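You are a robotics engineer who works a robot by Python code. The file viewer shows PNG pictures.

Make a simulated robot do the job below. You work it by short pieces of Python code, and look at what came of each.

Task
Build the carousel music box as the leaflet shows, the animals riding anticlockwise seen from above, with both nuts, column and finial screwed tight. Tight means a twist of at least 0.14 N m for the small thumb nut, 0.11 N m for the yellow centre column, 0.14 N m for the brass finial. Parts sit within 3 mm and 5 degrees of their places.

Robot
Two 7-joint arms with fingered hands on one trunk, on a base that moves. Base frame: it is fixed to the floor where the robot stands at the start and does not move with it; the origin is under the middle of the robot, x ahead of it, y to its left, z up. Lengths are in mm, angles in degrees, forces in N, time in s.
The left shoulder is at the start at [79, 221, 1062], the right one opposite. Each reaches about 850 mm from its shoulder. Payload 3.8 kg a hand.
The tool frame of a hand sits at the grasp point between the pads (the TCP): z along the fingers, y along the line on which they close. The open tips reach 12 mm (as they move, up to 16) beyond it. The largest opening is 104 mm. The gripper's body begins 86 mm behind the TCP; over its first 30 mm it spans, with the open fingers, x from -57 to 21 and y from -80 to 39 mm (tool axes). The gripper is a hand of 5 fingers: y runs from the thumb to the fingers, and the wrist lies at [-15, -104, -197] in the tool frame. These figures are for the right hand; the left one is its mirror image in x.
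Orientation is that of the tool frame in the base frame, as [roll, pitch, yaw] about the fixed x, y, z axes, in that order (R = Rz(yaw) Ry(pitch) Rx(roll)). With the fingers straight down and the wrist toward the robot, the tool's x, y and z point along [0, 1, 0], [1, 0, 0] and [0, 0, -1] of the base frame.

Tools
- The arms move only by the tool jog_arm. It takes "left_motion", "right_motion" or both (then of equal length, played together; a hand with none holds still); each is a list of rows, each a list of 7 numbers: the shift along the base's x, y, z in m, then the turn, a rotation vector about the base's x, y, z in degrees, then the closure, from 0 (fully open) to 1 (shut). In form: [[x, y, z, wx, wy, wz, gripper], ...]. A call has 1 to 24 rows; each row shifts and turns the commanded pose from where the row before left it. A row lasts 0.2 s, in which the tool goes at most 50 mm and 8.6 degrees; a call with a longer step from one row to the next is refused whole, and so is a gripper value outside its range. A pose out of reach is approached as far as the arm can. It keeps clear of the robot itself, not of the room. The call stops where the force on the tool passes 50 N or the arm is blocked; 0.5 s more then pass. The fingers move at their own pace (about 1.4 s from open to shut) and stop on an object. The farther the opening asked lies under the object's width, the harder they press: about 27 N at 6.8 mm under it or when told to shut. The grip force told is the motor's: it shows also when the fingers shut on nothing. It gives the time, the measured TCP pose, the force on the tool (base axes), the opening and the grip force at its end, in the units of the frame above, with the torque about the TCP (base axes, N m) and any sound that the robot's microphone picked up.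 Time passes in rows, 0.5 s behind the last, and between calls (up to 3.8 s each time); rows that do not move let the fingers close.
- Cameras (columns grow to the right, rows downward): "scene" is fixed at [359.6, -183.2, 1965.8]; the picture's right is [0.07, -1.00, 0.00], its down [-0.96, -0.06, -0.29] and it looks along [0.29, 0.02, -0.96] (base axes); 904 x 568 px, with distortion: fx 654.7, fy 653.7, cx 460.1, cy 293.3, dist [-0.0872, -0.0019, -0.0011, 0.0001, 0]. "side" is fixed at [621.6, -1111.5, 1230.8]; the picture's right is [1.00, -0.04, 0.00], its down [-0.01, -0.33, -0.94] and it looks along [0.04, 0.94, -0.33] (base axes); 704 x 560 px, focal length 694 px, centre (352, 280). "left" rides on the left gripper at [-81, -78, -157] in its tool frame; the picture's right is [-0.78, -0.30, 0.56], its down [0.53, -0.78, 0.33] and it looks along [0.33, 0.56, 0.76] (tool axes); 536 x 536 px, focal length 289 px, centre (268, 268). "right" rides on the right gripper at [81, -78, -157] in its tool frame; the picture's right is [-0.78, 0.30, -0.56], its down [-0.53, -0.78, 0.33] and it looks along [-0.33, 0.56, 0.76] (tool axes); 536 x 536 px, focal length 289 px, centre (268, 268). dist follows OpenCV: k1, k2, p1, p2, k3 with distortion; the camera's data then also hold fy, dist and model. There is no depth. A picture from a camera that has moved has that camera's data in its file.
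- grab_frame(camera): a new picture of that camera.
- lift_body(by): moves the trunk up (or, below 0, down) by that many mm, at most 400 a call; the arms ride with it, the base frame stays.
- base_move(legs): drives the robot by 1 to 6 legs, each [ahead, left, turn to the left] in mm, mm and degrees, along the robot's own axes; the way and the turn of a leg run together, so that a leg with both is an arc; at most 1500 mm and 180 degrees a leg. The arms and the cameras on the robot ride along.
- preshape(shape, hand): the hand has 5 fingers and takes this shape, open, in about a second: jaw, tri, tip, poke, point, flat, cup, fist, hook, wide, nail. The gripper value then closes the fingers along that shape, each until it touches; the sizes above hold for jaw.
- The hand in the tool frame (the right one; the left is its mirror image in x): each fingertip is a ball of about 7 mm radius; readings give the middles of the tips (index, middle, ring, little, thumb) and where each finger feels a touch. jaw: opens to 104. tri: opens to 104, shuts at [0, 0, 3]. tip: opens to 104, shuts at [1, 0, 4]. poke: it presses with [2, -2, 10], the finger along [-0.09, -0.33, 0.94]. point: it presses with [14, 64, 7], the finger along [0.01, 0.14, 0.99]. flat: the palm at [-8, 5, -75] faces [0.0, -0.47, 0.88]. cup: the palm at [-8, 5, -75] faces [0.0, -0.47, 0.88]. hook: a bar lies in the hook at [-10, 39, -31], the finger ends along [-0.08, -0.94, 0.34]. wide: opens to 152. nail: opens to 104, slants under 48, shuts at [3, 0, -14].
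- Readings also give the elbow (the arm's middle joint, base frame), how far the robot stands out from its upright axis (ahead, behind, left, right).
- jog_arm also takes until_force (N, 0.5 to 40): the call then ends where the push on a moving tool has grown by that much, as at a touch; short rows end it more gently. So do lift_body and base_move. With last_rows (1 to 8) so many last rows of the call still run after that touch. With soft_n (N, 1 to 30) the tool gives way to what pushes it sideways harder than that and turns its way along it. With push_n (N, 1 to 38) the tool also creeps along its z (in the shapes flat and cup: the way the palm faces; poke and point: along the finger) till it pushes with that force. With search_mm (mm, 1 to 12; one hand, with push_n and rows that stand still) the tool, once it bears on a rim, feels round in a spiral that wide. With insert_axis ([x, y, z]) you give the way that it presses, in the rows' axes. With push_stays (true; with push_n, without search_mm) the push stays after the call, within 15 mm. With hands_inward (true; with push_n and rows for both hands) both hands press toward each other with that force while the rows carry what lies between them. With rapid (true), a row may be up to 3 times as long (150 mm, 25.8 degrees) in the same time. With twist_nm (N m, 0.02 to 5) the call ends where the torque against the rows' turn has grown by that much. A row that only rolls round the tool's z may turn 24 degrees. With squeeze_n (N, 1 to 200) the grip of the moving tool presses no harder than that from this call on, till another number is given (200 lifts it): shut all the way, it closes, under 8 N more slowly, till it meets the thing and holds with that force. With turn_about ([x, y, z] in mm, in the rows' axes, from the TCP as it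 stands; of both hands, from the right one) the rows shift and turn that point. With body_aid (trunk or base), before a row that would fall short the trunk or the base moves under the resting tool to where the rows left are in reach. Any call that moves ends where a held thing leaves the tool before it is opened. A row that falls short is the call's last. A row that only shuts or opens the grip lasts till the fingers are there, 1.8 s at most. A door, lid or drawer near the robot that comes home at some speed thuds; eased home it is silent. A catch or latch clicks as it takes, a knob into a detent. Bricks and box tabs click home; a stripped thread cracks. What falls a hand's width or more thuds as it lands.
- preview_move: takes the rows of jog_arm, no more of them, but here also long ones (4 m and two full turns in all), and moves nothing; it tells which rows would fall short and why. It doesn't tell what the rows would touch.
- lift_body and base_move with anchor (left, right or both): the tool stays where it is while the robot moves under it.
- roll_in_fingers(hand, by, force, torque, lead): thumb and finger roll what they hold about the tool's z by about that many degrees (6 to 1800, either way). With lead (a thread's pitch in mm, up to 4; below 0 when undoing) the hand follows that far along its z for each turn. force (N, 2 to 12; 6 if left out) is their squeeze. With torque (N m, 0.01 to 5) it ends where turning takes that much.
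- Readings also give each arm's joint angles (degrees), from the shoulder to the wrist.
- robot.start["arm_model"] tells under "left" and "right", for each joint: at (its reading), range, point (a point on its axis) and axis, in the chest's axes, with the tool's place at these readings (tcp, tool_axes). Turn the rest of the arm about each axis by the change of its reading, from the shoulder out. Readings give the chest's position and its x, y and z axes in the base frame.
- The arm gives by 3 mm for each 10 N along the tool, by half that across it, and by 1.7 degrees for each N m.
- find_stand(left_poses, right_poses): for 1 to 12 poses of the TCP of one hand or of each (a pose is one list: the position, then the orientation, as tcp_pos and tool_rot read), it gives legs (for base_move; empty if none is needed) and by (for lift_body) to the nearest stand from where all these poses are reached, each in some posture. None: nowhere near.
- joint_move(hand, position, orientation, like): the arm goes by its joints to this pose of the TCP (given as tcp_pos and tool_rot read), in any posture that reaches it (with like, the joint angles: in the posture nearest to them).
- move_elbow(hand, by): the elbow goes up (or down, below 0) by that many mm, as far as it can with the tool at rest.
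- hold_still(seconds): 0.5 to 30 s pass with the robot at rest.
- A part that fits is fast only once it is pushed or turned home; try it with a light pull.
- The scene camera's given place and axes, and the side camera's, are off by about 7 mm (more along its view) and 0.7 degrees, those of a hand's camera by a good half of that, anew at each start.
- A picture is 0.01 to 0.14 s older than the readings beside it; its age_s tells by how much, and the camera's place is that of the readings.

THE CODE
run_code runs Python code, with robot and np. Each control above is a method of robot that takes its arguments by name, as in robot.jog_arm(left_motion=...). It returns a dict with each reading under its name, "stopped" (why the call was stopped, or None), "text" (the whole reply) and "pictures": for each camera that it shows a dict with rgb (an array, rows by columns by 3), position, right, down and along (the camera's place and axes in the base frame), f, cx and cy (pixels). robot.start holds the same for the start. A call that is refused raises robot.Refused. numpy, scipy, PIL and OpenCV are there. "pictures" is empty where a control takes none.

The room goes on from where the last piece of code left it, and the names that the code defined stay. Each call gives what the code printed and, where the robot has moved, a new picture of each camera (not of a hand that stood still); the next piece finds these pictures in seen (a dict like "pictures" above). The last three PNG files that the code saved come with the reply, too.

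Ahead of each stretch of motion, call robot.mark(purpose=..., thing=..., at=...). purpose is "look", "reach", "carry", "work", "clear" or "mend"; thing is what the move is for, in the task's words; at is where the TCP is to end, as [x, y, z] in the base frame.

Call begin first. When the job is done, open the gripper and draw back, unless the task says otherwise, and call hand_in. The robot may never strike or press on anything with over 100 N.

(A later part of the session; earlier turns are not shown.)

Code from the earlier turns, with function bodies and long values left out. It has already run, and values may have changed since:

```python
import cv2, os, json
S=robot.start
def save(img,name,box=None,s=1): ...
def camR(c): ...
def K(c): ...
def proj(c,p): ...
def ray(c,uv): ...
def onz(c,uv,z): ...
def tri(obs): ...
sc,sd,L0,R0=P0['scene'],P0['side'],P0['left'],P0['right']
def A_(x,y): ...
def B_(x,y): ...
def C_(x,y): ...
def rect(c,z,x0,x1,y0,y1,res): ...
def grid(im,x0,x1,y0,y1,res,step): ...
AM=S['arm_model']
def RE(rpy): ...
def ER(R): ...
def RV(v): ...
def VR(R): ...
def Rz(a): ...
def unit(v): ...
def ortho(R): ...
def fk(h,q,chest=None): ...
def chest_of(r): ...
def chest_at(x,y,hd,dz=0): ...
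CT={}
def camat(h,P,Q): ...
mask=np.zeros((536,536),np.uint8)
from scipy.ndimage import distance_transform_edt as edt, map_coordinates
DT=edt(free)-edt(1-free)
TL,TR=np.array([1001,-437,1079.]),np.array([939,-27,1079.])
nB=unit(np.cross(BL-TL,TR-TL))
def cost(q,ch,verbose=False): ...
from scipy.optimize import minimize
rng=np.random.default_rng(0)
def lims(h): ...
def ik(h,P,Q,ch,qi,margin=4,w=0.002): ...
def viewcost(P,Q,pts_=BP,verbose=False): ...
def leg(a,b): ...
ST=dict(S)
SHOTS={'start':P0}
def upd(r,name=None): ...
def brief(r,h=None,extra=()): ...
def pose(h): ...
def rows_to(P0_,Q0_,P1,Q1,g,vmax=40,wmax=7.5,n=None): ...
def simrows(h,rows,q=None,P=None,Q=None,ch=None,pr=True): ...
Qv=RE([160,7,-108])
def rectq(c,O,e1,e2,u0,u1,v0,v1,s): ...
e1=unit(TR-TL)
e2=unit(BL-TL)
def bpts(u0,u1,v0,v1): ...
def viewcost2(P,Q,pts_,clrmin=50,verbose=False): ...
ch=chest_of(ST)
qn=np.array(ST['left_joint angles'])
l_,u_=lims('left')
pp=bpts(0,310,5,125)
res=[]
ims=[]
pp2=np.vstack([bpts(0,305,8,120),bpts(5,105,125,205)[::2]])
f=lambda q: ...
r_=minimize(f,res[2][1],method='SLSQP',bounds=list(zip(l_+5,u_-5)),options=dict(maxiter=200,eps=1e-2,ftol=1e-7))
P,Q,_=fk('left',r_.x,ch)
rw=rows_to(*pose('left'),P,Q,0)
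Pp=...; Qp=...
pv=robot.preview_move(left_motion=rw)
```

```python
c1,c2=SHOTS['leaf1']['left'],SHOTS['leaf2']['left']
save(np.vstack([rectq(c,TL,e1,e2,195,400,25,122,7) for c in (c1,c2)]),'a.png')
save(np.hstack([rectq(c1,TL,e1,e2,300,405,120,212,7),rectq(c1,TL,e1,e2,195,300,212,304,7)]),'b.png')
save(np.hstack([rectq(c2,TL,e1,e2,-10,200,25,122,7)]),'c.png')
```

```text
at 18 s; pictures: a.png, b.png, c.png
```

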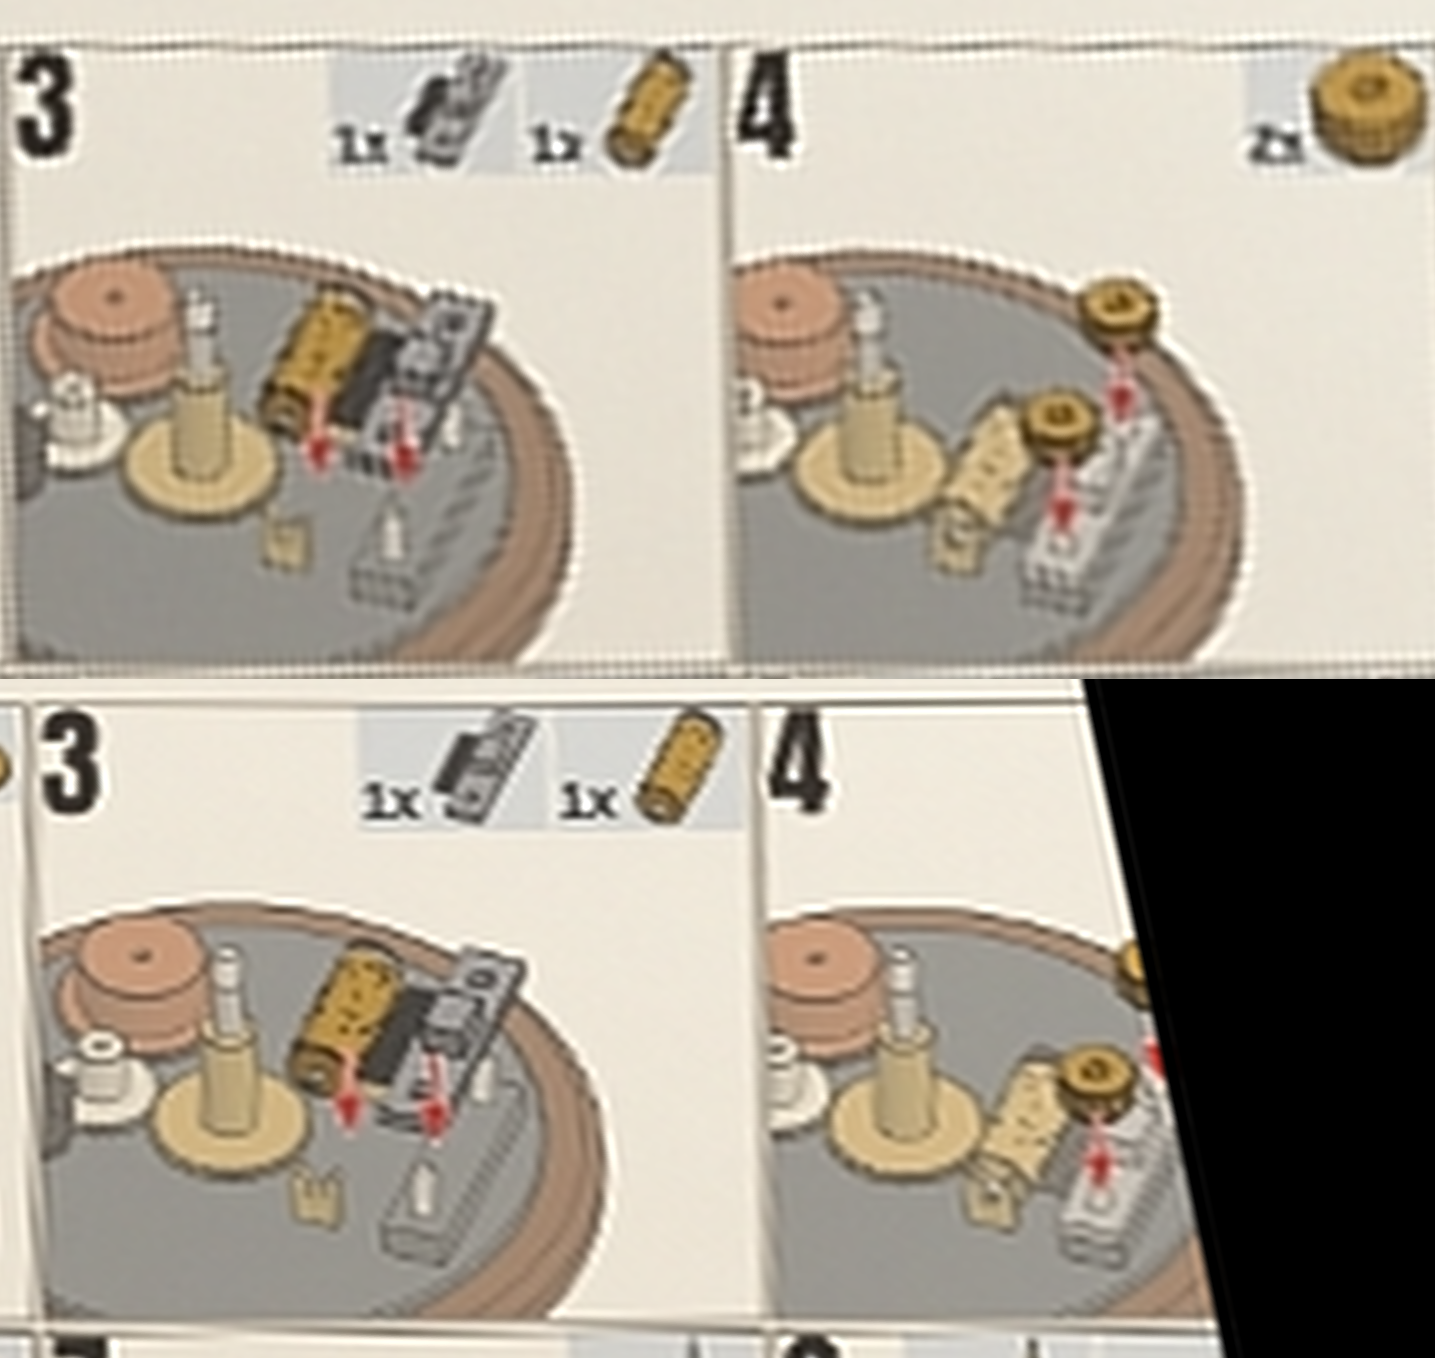

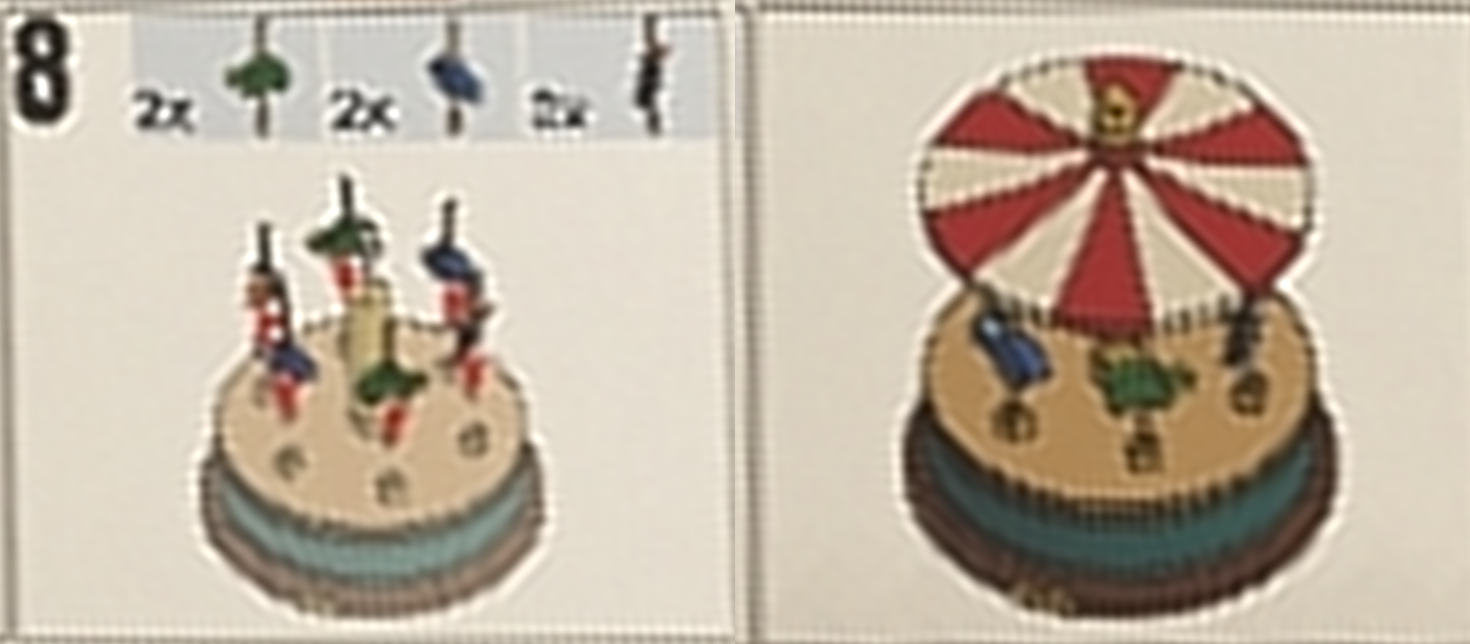

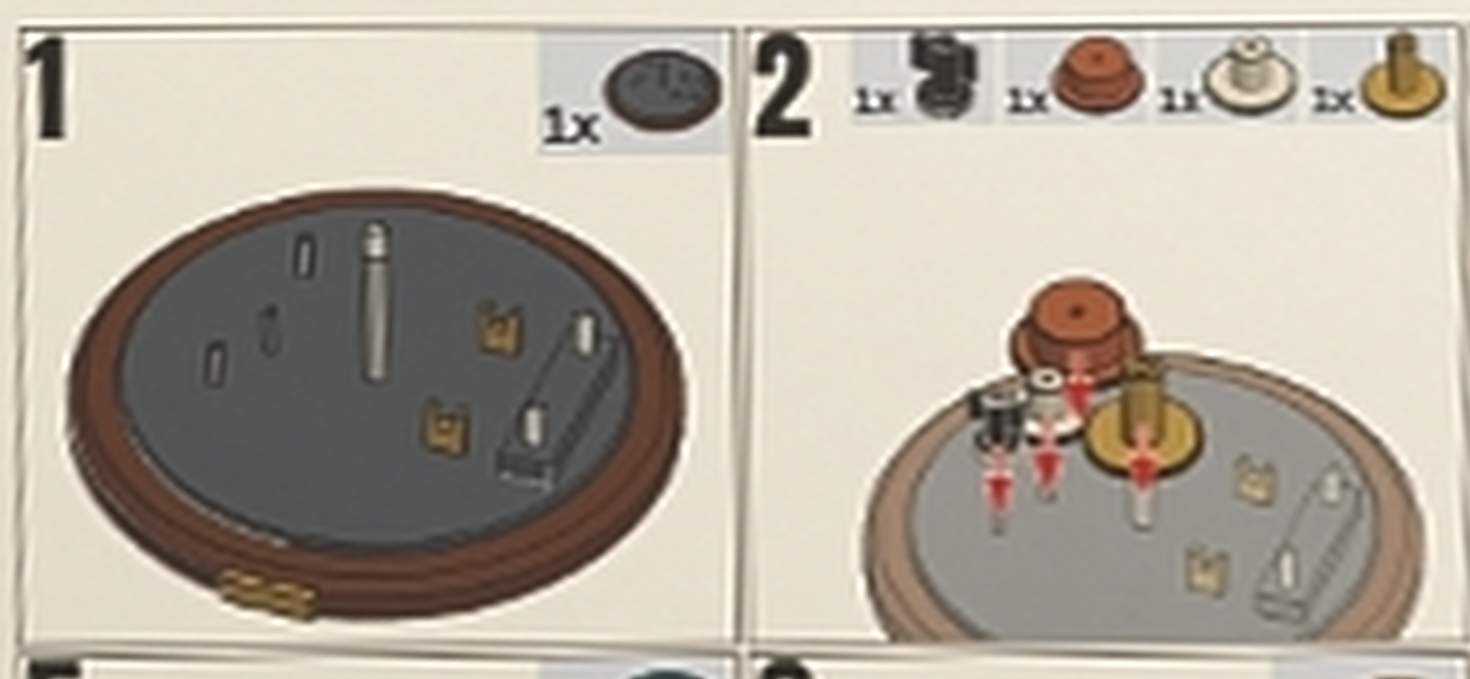

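```python
# fast FK/IK
class Arm:
    def __init__(s,h):
        m=AM[h]; s.h=h; s.p=np.array(m['point'],float); s.a=np.array([unit(a) for a in m['axis']]); s.at=np.array(m['at']); s.t=np.array(m['tcp'],float); s.R=ortho(np.array(m['tool_axes']).T)
        s.lo,s.hi=lims(h); s.Kk=[np.array([[0,-a[2],a[1]],[a[2],0,-a[0]],[-a[1],a[0],0]]) for a in s.a]; s.K2=[k@k for k in s.Kk]
    def fkj(s,q):
        R=np.eye(3);t=np.zeros(3);ps=np.zeros((7,3));ax=np.zeros((7,3)); d=np.radians(q-s.at)
        for i in range(7):
            ps[i]=R@s.p[i]+t; ax[i]=R@s.a[i]
            Ri=np.eye(3)+np.sin(d[i])*s.Kk[i]+(1-np.cos(d[i]))*s.K2[i]
            R=R@Ri; t=ps[i]-R@s.p[i]
        P=R@s.t+t
        return P,R@s.R,ps,np.vstack([np.cross(ax,P-ps).T,ax.T*200])
    def ik(s,P,Q,ch,q,margin=3,it=40,center=0.0):
        P=ch[1].T@(np.array(P,float)-ch[0]); Q=ch[1].T@Q; q=np.array(q,float); lo,hi=s.lo+margin,s.hi-margin; q=np.clip(q,lo,hi)
        for k in range(it):
            p,R,ps,J=s.fkj(q); e=np.r_[P-p,cv2.Rodrigues(Q@R.T)[0].ravel()*200]; n=np.linalg.norm(e)
            if n<0.05 and (center==0 or k>4): break
            e=e*min(1,80/max(n,1e-9)); fr=np.ones(7,bool)
            for _ in range(3):
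                Jf=J*fr; Ji=Jf.T@np.linalg.inv(Jf@Jf.T+np.eye(6)*40); dq=np.degrees(Ji@e)
                if center and k<4:
                    g=-center*((q-(lo+hi)/2)/((hi-lo)/2))**5*fr; dq+=g-Ji@(Jf@g)
                bad=((q>=hi-1e-6)&(dq>0))|((q<=lo+1e-6)&(dq<0))
                if not bad.any(): break
                fr&=~bad
            q=np.clip(q+dq,lo,hi)
        return q,n,ps@ch[1].T+ch[0]
ARM={h:Arm(h) for h in('left','right')}
def down(yaw): return RE([180,0,yaw])
QN={'left':np.array([80,40,-50,90,60,-80,60.]),'right':np.array([80,40,50,90,120,-80,-60.])}
def yawrange(h,P,ch,q=None,y0=None):
    A=ARM[h]; sh=fk(h,S[h+'_joint angles'],ch)[2][1]
    if y0 is None: y0=round((90+np.degrees(np.arctan2(P[1]-sh[1],P[0]-sh[0])))/10)*10
    q,e,ps=A.ik(P,down(y0),ch,S[h+'_joint angles'] if q is None else q,it=100,center=8)
    if e>1: return None
    out=[]
    for sg in(-1,1):
        qq=q.copy(); y=y0
        while abs(y-y0)<200:
            q2,e,p2=A.ik(P,down(y+sg*10),ch,qq,center=8)
            if e>1 or p2[3,2]<900: break
            qq=q2;y+=sg*10
        out.append(y)
    return out,np.round(q)
T={'right':{'gov':(716,-298,838),'white':(550,-311,835),'brass':(807,-190,850),'pins':(676,-595,855),'fin':(815,-380,830),'top':(676,-549,1020),'col':(574,-191,900)},
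'left':{'comb':(745,-225,830),'cyl':(570,-362,832),'nut2':(614,-400,828),'stud':(678,-491,860),'ring':(770,100,850),'plat':(870,330,835),'an1':(690,180,880),'an2':(610,55,880),'can':(676,338,865),'ctr':(676,-549,930),'sock':(705,-600,940),'top':(676,-549,1020)}}
for st in [(130,-450,0),(130,-330,0)]:
  for dz in (0,100):
    ch=chest_at(*st,dz); print(st,dz)
    for h in T:
        print('  ',h,{k:(lambda r:r and r[0])(yawrange(h,P,ch)) for k,P in T[h].items()})
print(yawrange('right',T['right']['pins'],chest_at(130,-450,0)),yawrange('left',T['left']['stud'],chest_at(130,-450,0)))
for nm,tp,rp in [('w1',[859.8,-919.4,1078.8],[179.9,0,125.7]),('w2',[1463.9,-710.5,1077.0],[-179.9,-0.1,150.6]),('leaf1',[1171.3,-311.8,1046.0],[160.1,7.0,-107.8]),('leaf2',[1241.6,-346.0,918.5],[165.7,39.0,-78.4])]:
    c=SHOTS[nm]['left']; Q=RE(rp); print(nm,Q.T@(c['position']-tp),VR((camR(c)@Q).T@CT['left'][1]))
```

```text
(130, -450, 0) 0
   right {'gov': None, 'white': None, 'brass': None, 'pins': [-40, 290], 'fin': None, 'top': [70, 190], 'col': None}
   left {'comb': [-40, 230], 'cyl': [-130, 200], 'nut2': [-130, 200], 'stud': [-70, 190], 'ring': [60, 200], 'plat': None, 'an1': [60, 220], 'an2': [-40, 260], 'can': None, 'ctr': [-50, 160], 'sock': [-20, 120], 'top': [-40, 150]}
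(130, -450, 0) 100
   right {'gov': None, 'white': [30, 280], 'brass': None, 'pins': [-20, 300], 'fin': None, 'top': [70, 200], 'col': None}
   left {'comb': [-30, 230], 'cyl': [-130, 170], 'nut2': [-130, 180], 'stud': [-60, 190], 'ring': [70, 190], 'plat': None, 'an1': [70, 210], 'an2': [-60, 260], 'can': None, 'ctr': [-50, 160], 'sock': [-20, 130], 'top': [-50, 160]}
(130, -330, 0) 0
   right {'gov': None, 'white': [-10, 330], 'brass': None, 'pins': [-50, 280], 'fin': None, 'top': [20, 220], 'col': None}
   left {'comb': [-40, 210], 'cyl': [-150, 190], 'nut2': [-130, 190], 'stud': [-30, 130], 'ring': [20, 210], 'plat': None, 'an1': [10, 240], 'an2': [-90, 230], 'can': [70, 210], 'ctr': [-10, 100], 'sock': [30, 50], 'top': [0, 90]}
(130, -330, 0) 100
   right {'gov': [10, 210], 'white': [80, 330], 'brass': None, 'pins': [-30, 280], 'fin': [30, 170], 'top': [10, 230], 'col': [80, 270]}
   left {'comb': [-30, 200], 'cyl': [-150, 170], 'nut2': [-120, 190], 'stud': [-30, 120], 'ring': [30, 210], 'plat': None, 'an1': [10, 240], 'an2': [-90, 220], 'can': [80, 210], 'ctr': [-10, 100], 'sock': [30, 50], 'top': [-10, 100]}
([-40, 290], array([ 72.,  52., -56., 119.,  49., -81.,  48.])) ([-70, 190], array([ 91.,  27., -77., 104.,  54., -73.,  46.]))
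w1 [ -82.02  -78.37 -157.44] [ 0.14 -0.33  0.14]
w2 [ -80.68  -78.97 -157.7 ] [ 0.04 -0.22 -0.07]
leaf1 [ -81.41  -77.93 -157.2 ] [-0.01 -0.18  0.08]
leaf2 [ -80.63  -77.58 -157.95] [-0.04 -0.21  0.12]
at 18 s; pictures: none, as the robot has not moved
```

```python
QS=np.array([85,35,-65,105,52,-78,47.])
for st in [(130,-430,0),(130,-500,0)]:
  for dz in (0,):
    ch=chest_at(*st,dz); print(st,dz)
    for h in T:
        print('  ',h,{k:(lambda r:r and r[0])(yawrange(h,P,ch,QS)) for k,P in T[h].items()})
ch=chest_at(130,-450,0)
for h in T:
    for k,P in T[h].items():
        q,e,ps=ARM[h].ik(P,down(90),ch,QS,it=100,center=8); print(h,k,np.round(q),round(e,1),ps[3])
print(robot.find_stand(left_poses=[[870,330,835,180,0,120],[676,-549,900,180,0,60]])['text'])
for i in range(3):
    g=robot.grab_frame(camera='left'); print(g['pictures']['left']['position'],g['pictures']['left']['along'], g['taken'])
print(g['text'])
```

```text
(130, -430, 0) 0
   right {'gov': [50, 200], 'white': [10, 300], 'brass': None, 'pins': [-40, 290], 'fin': [50, 170], 'top': [-20, 240], 'col': [90, 220]}
   left {'comb': [-40, 230], 'cyl': [-130, 200], 'nut2': [-140, 200], 'stud': [-60, 180], 'ring': [60, 200], 'plat': None, 'an1': [50, 220], 'an2': [-50, 250], 'can': [130, 170], 'ctr': [-40, 150], 'sock': [-20, 110], 'top': [-30, 140]}
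(130, -500, 0) 0
   right {'gov': [80, 180], 'white': [60, 250], 'brass': None, 'pins': [-40, 300], 'fin': [80, 150], 'top': [-20, 240], 'col': [130, 180]}
   left {'comb': [-30, 240], 'cyl': [-120, 190], 'nut2': [-130, 200], 'stud': [-90, 220], 'ring': [80, 180], 'plat': None, 'an1': [80, 200], 'an2': [-10, 260], 'can': None, 'ctr': [-60, 180], 'sock': [-30, 150], 'top': [-50, 170]}
right gov [ 90.  -5. -77.  71.  36. -87.  72.] 0.0 [ 492.23 -617.55  997.12]
right white [  84.    1.  -82.  106.   35. -108.   92.] 0.0 [ 488.09 -646.18  968.21]
right brass [ 74. -20. -20.  18. -20. -86.  56.] 133.4 [ 476.79 -547.01 1065.51]
right pins [ 80.  52. -66. 119.  47. -84.  62.] 0.0 [ 401.15 -885.37  992.4 ]
right fin [ 90.   0. -74.  58.  39. -75.  57.] 0.0 [ 497.45 -644.86 1002.58]
right top [ 101.   38.  -60.  110.   62. -102.   60.] 0.0 [ 457.59 -832.75 1064.82]
right col [122. -20. -99.  75.  74. -85. 100.] 23.6 [ 475.5  -545.12 1077.49]
left comb [ 78.  56. -64. 104.  51. -71.  47.] 0.0 [385.35  -4.9  991.97]
left cyl [ 77.  49. -72. 138.  39. -95.  79.] 0.0 [404.66 -28.03 974.32]
left nut2 [ 80.  39. -73. 126.  38. -94.  77.] 0.0 [437.63 -68.55 969.1 ]
left stud [ 88.  18. -74. 102.  40. -94.  74.] 0.0 [ 488.27 -165.05  990.16]
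left ring [ 80.  65. -55.  58.  82. -60. -13.] 0.0 [ 350.03   24.72 1020.32]
left plat [120.  25. -56.   5.  82. -59. -83.] 551.5 [ 472.48 -151.84 1171.97]
left an1 [ 77.  79. -52.  60.  94. -63. -24.] 0.0 [ 291.37   51.16 1042.58]
left an2 [ 70. 105. -60. 106.  95. -48.   4.] 0.0 [ 177.53   58.11 1103.42]
left can [ 148.   93. -126.   63.  121.  -56.  -45.] 235.2 [ 194.49   59.93 1024.81]
left ctr [ 97.   7. -72.  92.  46. -99.  74.] 0.0 [ 503.69 -225.24 1034.88]
left sock [100.  -5. -72.  74.  45. -95.  70.] 0.0 [ 500.05 -283.36 1051.34]
left top [ 107.    4.  -67.   86.   53. -104.   70.] 0.0 [ 503.81 -238.2  1089.24]
legs: [[225.0, 1200.0, 0.0], [0.0, 0.0, -60.0]]
by: -100.0
[1357.8 -344.2 1073.3] [-0.74 -0.03 -0.68] 
[1357.8 -344.2 1073.3] [-0.74 -0.03 -0.68] 
[1357.8 -344.2 1073.3] [-0.74 -0.03 -0.68] 
taken
at 18 s; pictures: scene, side
```

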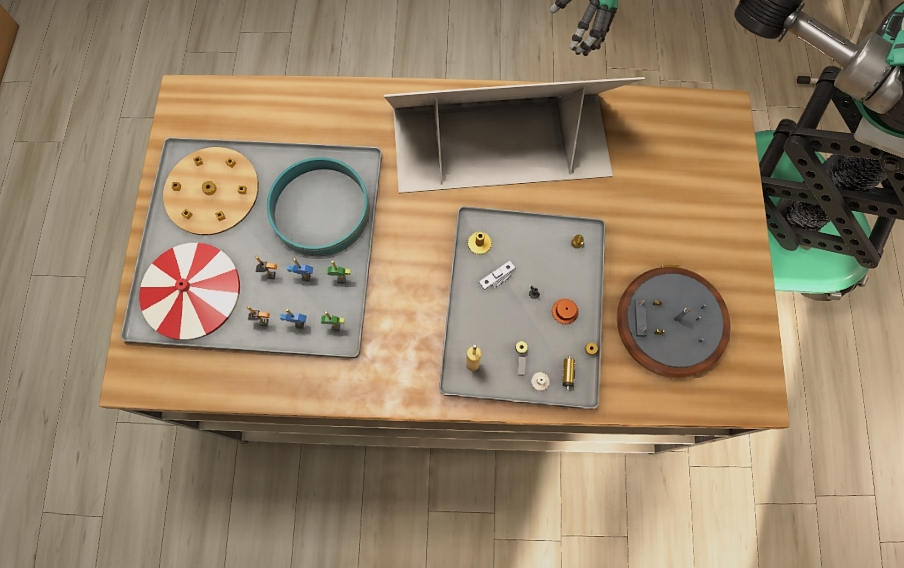

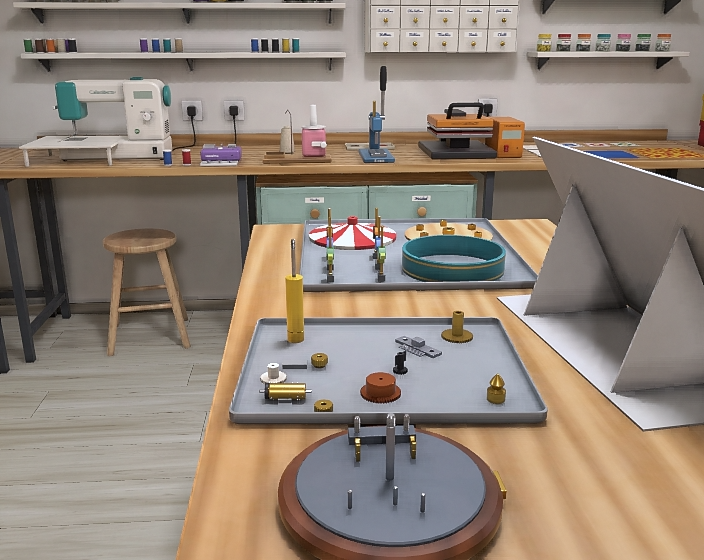

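```python
LOG=[]
def do(fn,**kw):
    r=getattr(robot,fn)(**kw); upd(r); LOG.append((fn,kw,{k:v for k,v in r.items() if k!='pictures'})); return r
def snap(name,cams=('left','right','scene','side')):
    d={}
    for cname in cams: d[cname]=robot.grab_frame(camera=cname)['pictures'][cname]
    d['st']={k:v for k,v in ST.items() if k not in('pictures','arm_model','text')}; SHOTS[name]=d; return d
robot.mark(purpose='clear',thing='leaflet',at=[1206,-569,1130])
r=do('lift_body',by=100); brief(r,extra=['chest position','chest axes','trunk travel left (down, up)','robot x, y, heading'])
x,y,hd=ST['robot x, y, heading']
Ps=Rz(hd)@np.array([480,250,0])+[x,y,1130]; Qs=down(90+hd)
rw=rows_to(*pose('left'),Ps,Qs,0); print(len(rw)); 
print(robot.preview_move(left_motion=rw)['text'])
r=do('jog_arm',left_motion=rw); brief(r,'left',extra=['left_elbow','stands out'])
```

```text
t 20.1 stopped None
left [1230.2, -366.1, 1110.8] [172.2, 44.2, -73.9] F [-0.5, 0.3, -0.2] M [0.0, 0.0, 0.02] w 103.8 g 0.1 q [104.0, -2.1, -112.2, 9.9, 54.8, -110.3, 152.5]
right [1781.6, -985.5, 1238.0] [179.9, 0.1, 150.7] F [0.1, 0.8, -1.0] M [-0.03, -0.01, 0.0] w 103.4 g 0.0 q [39.3, 93.8, 12.0, 102.7, 95.5, -96.5, 13.4]
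   trunk travel left (down, up) : [-250.0, 206.0]
   robot x, y, heading : [1190.3, -1110.3, 60.8]
   chest position : [1197.5, -1103.6, 1176.5]
   chest axes : [[0.4878, 0.8652, -0.1157], [-0.8711, 0.4912, 0.0002], [0.057, 0.1006, 0.9933]]
   the left hand was carried 22.0 mm aside : 
19
every row is in reach
left fingertips at the last pose, as now bent (base frame): [[1239.0, -522.0, 1128.0], [1225.0, -513.0, 1127.0], [1210.0, -504.0, 1131.0], [1196.0, -499.0, 1150.0], [1177.0, -621.0, 1130.0]]
t 24.7 stopped None
left [1205.9, -569.1, 1131.8] [-179.8, 0.3, 150.6] F [0.5, -0.1, -0.3] M [-0.03, -0.01, 0.04] w 103.9 g 0.1 q [146.7, 70.5, -117.2, 119.4, 86.8, -75.0, 48.3]
   left_elbow : [833.1, -752.6, 1257.6]
   left joints allow a turn about the tool's z of : [160.0, -140.0]
   stands out : [549.0, 392.0, 560.0, 572.0]
at 25 s; pictures: scene, right, left, side
```

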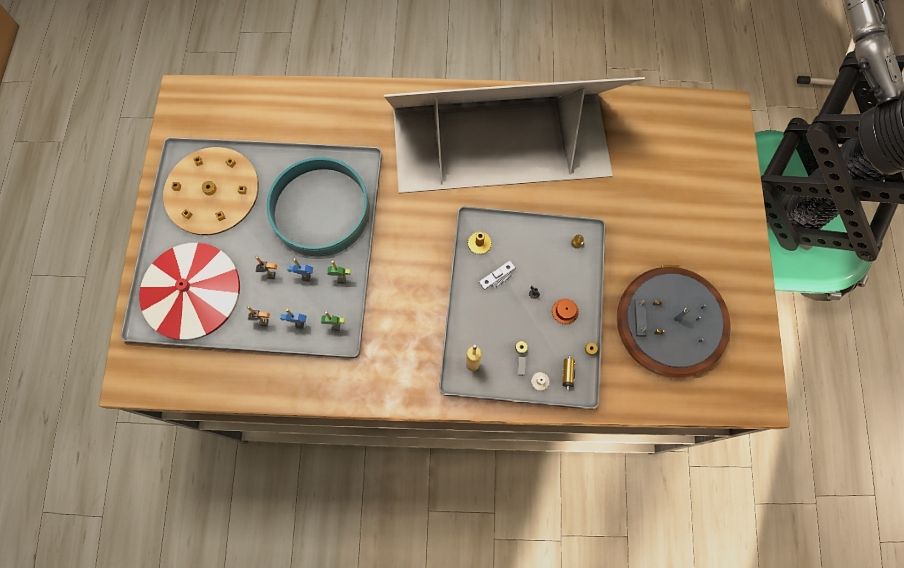

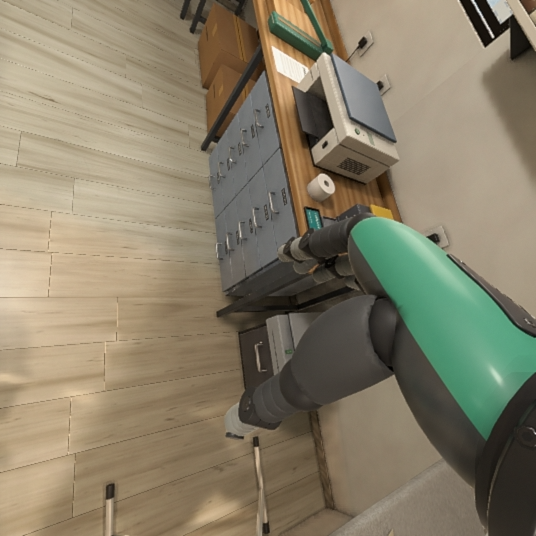

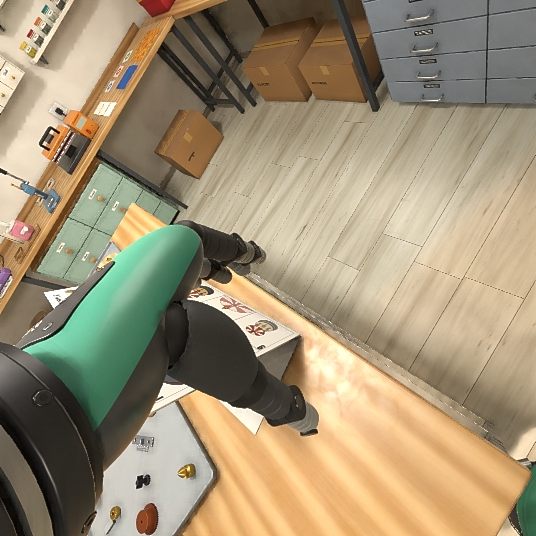

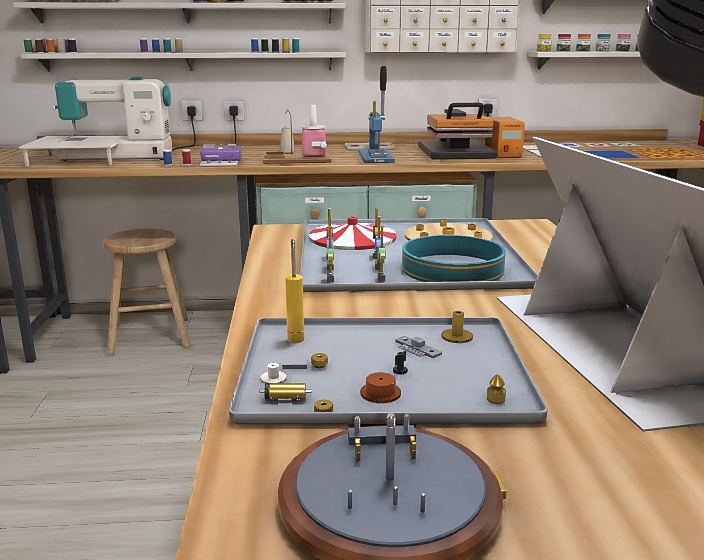

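```python
snap('w3')
x,y,hd=ST['robot x, y, heading']; cp,cR=chest_of(ST); CHR=(Rz(-hd)@(cp-[x,y,0]),Rz(-hd)@cR); print(CHR)
def chest_at(x,y,hd): return Rz(hd)@CHR[0]+[x,y,0],Rz(hd)@CHR[1]
ch=chest_at(175,-430,0)
for h in T: print('  ',h,{k:(lambda r:r and r[0])(yawrange(h,P,ch,QS)) for k,P in T[h].items()})
robot.mark(purpose='reach',thing='white gear',at=[566,-880,1238])
w=[ST['robot x, y, heading'],(430,-1190,33),(60,-870,0)]
r=do('base_move',legs=[leg(w[i],w[i+1]) for i in range(2)]); brief(r,extra=['robot x, y, heading','stands out'])
snap('w4')
```

```text
(array([   7.77,   -3.45, 1177.5 ]), array([[ 0.99,  0.  ,  0.11],
       [-0.  ,  1.  , -0.  ],
       [-0.11,  0.  ,  0.99]]))
   right {'gov': [50, 200], 'white': [20, 300], 'brass': None, 'pins': [-20, 300], 'fin': [50, 160], 'top': [-40, 290], 'col': [90, 220]}
   left {'comb': [-40, 230], 'cyl': [-130, 170], 'nut2': [-140, 180], 'stud': [-60, 180], 'ring': [60, 200], 'plat': None, 'an1': [50, 220], 'an2': [-70, 240], 'can': [130, 160], 'ctr': [-50, 150], 'sock': [-20, 120], 'top': [-50, 150]}
t 33.1 stopped None
left [544.4, -630.4, 1130.5] [-179.8, 0.2, 89.5] F [0.6, 0.0, 0.5] M [0.03, 0.0, -0.01] w 103.9 g 0.1 q [146.6, 70.4, -117.2, 119.3, 86.7, -75.0, 48.5]
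right [453.7, -1333.1, 1238.4] [179.8, 0.0, 89.5] F [0.4, -0.4, -0.6] M [-0.01, 0.0, 0.01] w 103.4 g 0.0 q [41.5, 94.0, 9.6, 102.8, 95.6, -96.2, 13.3]
   robot x, y, heading : [65.4, -879.9, -0.8]
   stands out : [550.0, 322.0, 559.0, 573.0]
at 33 s; pictures: scene, right, left, side
```

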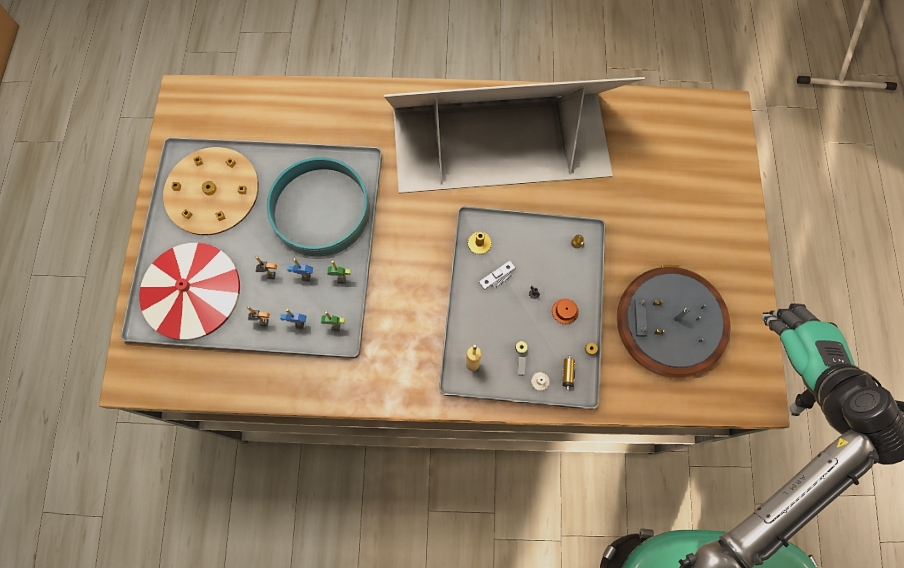

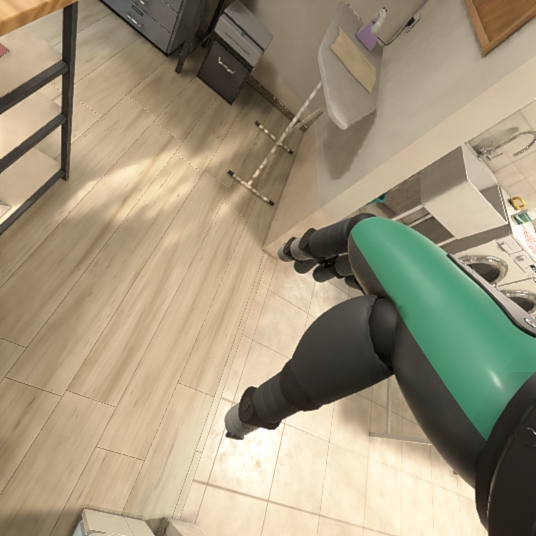

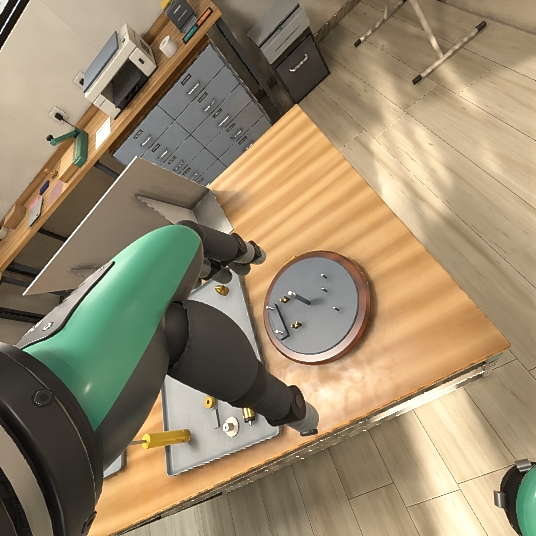

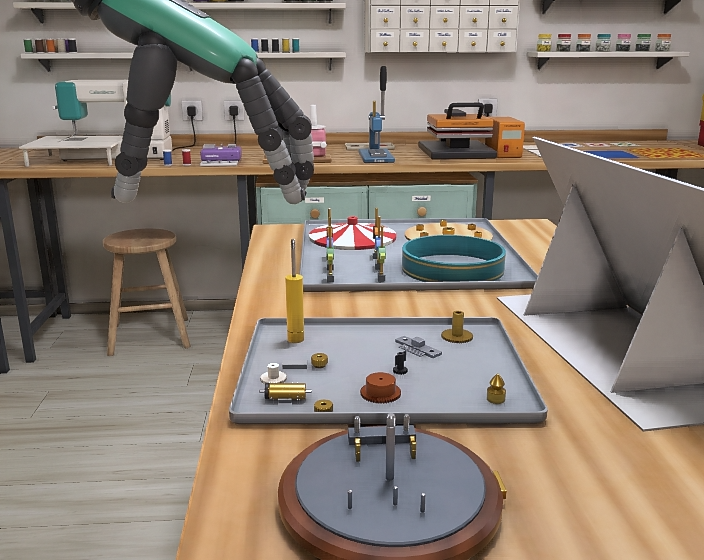

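```python
r=do('base_move',legs=[leg(ST['robot x, y, heading'],(170,-425,0))]); brief(r,extra=['robot x, y, heading','stands out','chest position'])
r=do('preshape',shape='tri',hand='right'); print(r['text'])
snap('s1');
```

```text
t 36.0 stopped None
left [648.2, -168.8, 1131.5] [-179.8, 0.2, 89.8] F [0.4, -0.5, 0.0] M [0.01, 0.0, 0.01] w 103.9 g 0.1 q [146.6, 70.4, -117.2, 119.3, 86.7, -75.0, 48.5]
right [564.2, -873.1, 1239.1] [179.8, 0.0, 89.9] F [-0.4, -0.1, 0.5] M [-0.01, -0.01, 0.0] w 103.4 g 0.1 q [41.5, 94.0, 9.6, 102.8, 95.6, -96.2, 13.3]
   robot x, y, heading : [174.6, -420.3, -0.3]
   stands out : [550.0, 353.0, 559.0, 574.0]
   chest position : [176.7, -422.8, 1177.4]
time: 36.9
left_tcp_pos: [649.3, -167.5, 1130.4]
left_tool_rot: [-179.8, 0.2, 89.9]
left_ft_force: [-0.5, -0.4, -0.9]
left_moment: [-0.02, 0.0, -0.04]
left_width: 103.9
left_grasp_force: 0.1
left_shape: jaw
left_fingertips: [[-5.5, 58.5, 2.6], [10.7, 59.0, 4.1], [27.8, 59.5, 0.7], [43.8, 57.1, -19.2], [-0.2, -58.5, 2.3]]
left_joint angles: [146.6, 70.4, -117.2, 119.3, 86.7, -75.0, 48.5]
left_elbow: [308.7, 66.3, 1259.3]
right_tcp_pos: [563.6, -871.1, 1239.9]
right_tool_rot: [179.8, 0.1, 89.9]
right_ft_force: [0.1, 0.2, -0.5]
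right_moment: [-0.03, -0.01, 0.01]
right_width: 102.0
right_grasp_force: 0.1
right_shape: tri
right_fingertips: [[8.3, 57.7, 2.4], [-8.7, 59.0, 4.4], [-24.1, -6.6, -52.2], [-37.0, -9.6, -56.7], [0.5, -58.6, 2.1]]
right_joint angles: [41.5, 94.0, 9.6, 102.8, 95.6, -96.3, 13.4]
right_elbow: [221.7, -934.7, 1209.2]
trunk travel left (down, up): [-249.0, 207.0]
robot x, y, heading: [174.5, -420.4, -0.3]
stands out: [550.0, 353.0, 561.0, 572.0]
chest position: [176.7, -420.8, 1177.4]
chest axes: [[0.9935, -0.0031, -0.1136], [0.0031, 1.0, -0.0002], [0.1136, -0.0002, 0.9935]]
at 37 s; pictures: scene, right, left, side
```

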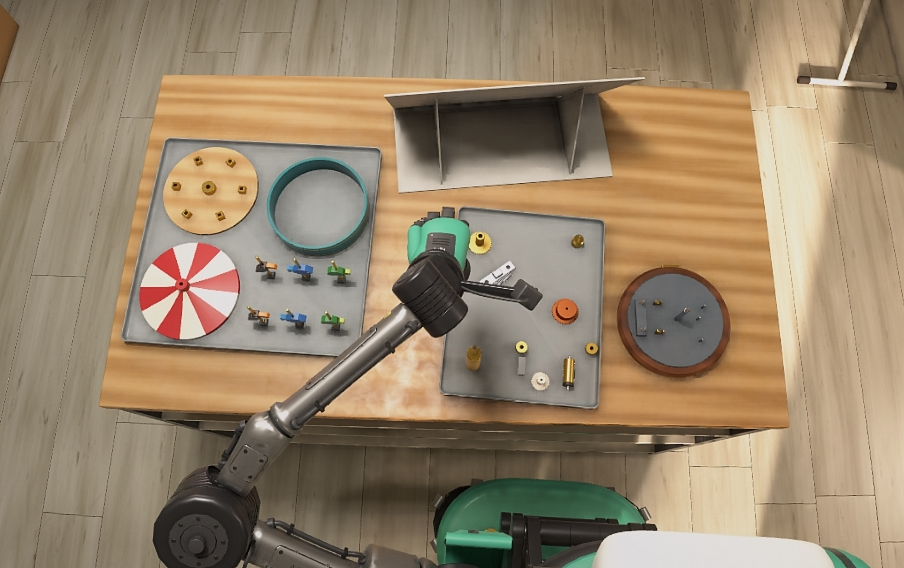

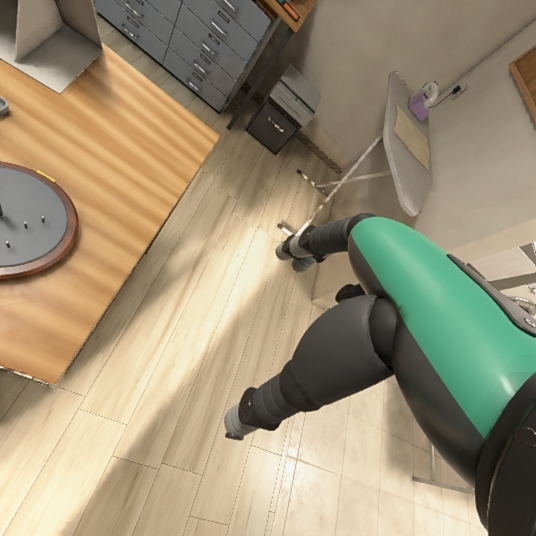

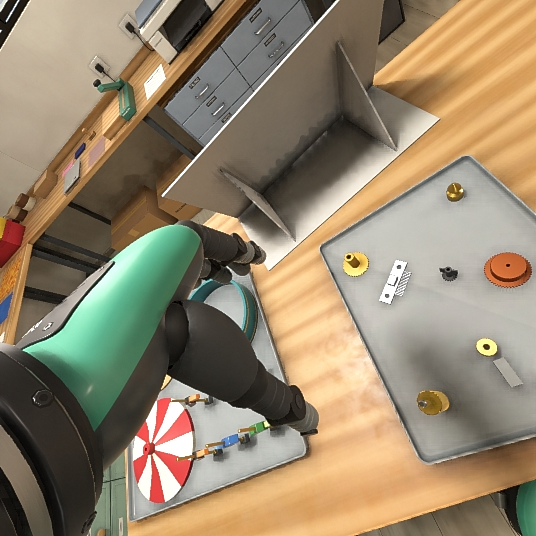

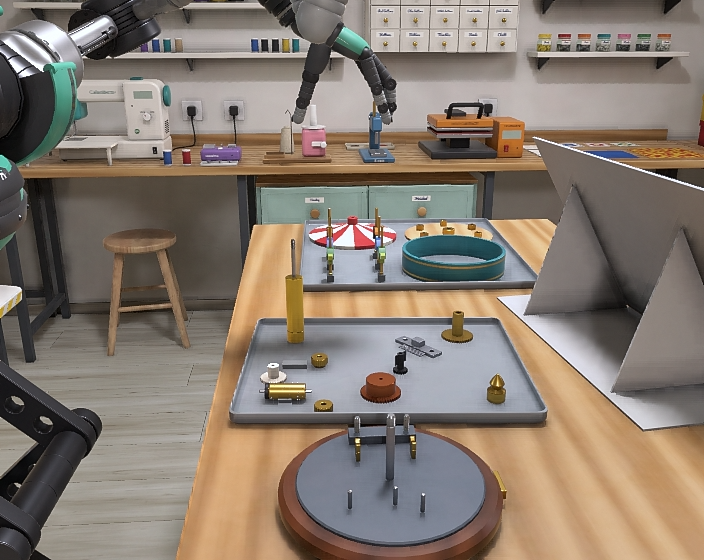

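```python
F={'brass':[807,-190,855],'barrel':[683.7,-353,836],'white':[550,-311,837.5],'nut1':[608.7,-275.4,832],'nut2':[614,-400,831],'coltop':[574.5,-191,968.5],'shaft':[676,-549,900.5],'pinA':[701,-599,850.5],'pinB':[678,-589,851],'pinC':[637,-592,851],'canopy':[676,338,867]}
p,_=tri([(sc,A_(596,196)),(sd,C_(834,522))]); F['fin']=p
p,_=tri([(sc,A_(423,398)),(sd,C_(543,460))]); F['gov']=p
p,_=tri([(sc,A_(227,367)),(sd,C_(555,416))]); F['combL']=p
p,_=tri([(sc,A_(312,307)),(sd,C_(636,453))]); F['combR']=p
p,_=tri([(sc,A_(852,446)),(sd,C_(561,646))]); F['studF']=p
p,_=tri([(sc,A_(856,554)),(sd,C_(412,650))]); F['studB']=p
F['standNL']=[905,-30,816];F['standNR']=[968,-442,812];F['boardL']=[945,-28,1079.6];F['boardR']=[1001,-437,1079.]
F['tableFR']=[1182,-735,813];F['tableNR']=[493,-760,813];F['tableNL']=[451,472,815]
F={k:np.array(v,float) for k,v in F.items()}
for k in F: print(k,F[k])
def tile(c,uv,half=12,s=8,label='',marks=()):
    # tile centred on integer pixel; ticks every 4 px
    u0,v0=int(round(uv[0])),int(round(uv[1])); n=2*half*s
    M=np.array([[1/s,0,u0-half],[0,1/s,v0-half]],np.float32)
    im=cv2.warpAffine(c['rgb'],M,(n,n),flags=cv2.INTER_CUBIC|cv2.WARP_INVERSE_MAP)
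    for m,col in marks:
        x,y=int(round((m[0]-u0+half)*s)),int(round((m[1]-v0+half)*s))
        for d in((1,0),(-1,0),(0,1),(0,-1)): cv2.line(im,(x+d[0]*3,y+d[1]*3),(x+d[0]*9,y+d[1]*9),col,1)
    cv2.putText(im,label,(2,11),0,0.38,(0,0,0),3); cv2.putText(im,label,(2,11),0,0.38,(255,255,255),1)
    im[0]=255; im[:,0]=255
    return im
def montage(ts,cols,name):
    while len(ts)%cols: ts.append(np.zeros_like(ts[0]))
    save(np.vstack([np.hstack(ts[i:i+cols]) for i in range(0,len(ts),cols)]),name)
VIEWS=[('start','left'),('start','right'),('w1','left'),('w1','right'),('w3','left'),('w4','left'),('s1','left'),('s1','right'),('leaf1','left'),('w2','left')]
def visible(c,h,p):
    if (p-c['position'])@c['along']<50: return None
    uv=proj(c,p); H,W=c['rgb'].shape[:2]
    if not(4<uv[0]<W-4 and 4<uv[1]<H-4): return None
    if h in('left','right'):
        u=uv[0] if h=='left' else 535-uv[0]
        if mask[int(uv[1]),int(u)]: return None
    return uv
IDX=[];ts=[]
for sh,h in VIEWS:
    c=SHOTS[sh][h]
    for k,p in F.items():
        uv=visible(c,h,p)
        if uv is None: continue
        ts.append(tile(c,uv,10,8,f'{len(IDX)} {sh}{h[0]} {k}',[(np.round(uv),(255,0,255))])); IDX.append((sh,h,k,np.round(uv)))
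print(len(ts))
montage(ts[:40],8,'a.png'); montage(ts[40:80],8,'b.png')
if len(ts)>80: montage(ts[80:],8,'c.png')
```

```text
brass [ 807. -190.  855.]
barrel [ 683.7 -353.   836. ]
white [ 550.  -311.   837.5]
nut1 [ 608.7 -275.4  832. ]
nut2 [ 614. -400.  831.]
coltop [ 574.5 -191.   968.5]
shaft [ 676.  -549.   900.5]
pinA [ 701.  -599.   850.5]
pinB [ 678. -589.  851.]
pinC [ 637. -592.  851.]
canopy [676. 338. 867.]
fin [ 818.57 -372.33  848.43]
gov [ 713.96 -295.75  842.98]
combL [ 729.22 -207.5   823.96]
combR [ 762.09 -245.31  821.53]
studF [ 699.02 -484.45  861.74]
studB [ 648.66 -485.24  862.22]
standNL [905. -30. 816.]
standNR [ 968. -442.  812.]
boardL [ 945.   -28.  1079.6]
boardR [1001. -437. 1079.]
tableFR [1182. -735.  813.]
tableNR [ 493. -760.  813.]
tableNL [451. 472. 815.]
84
at 37 s; pictures: a.png, b.png, c.png
```

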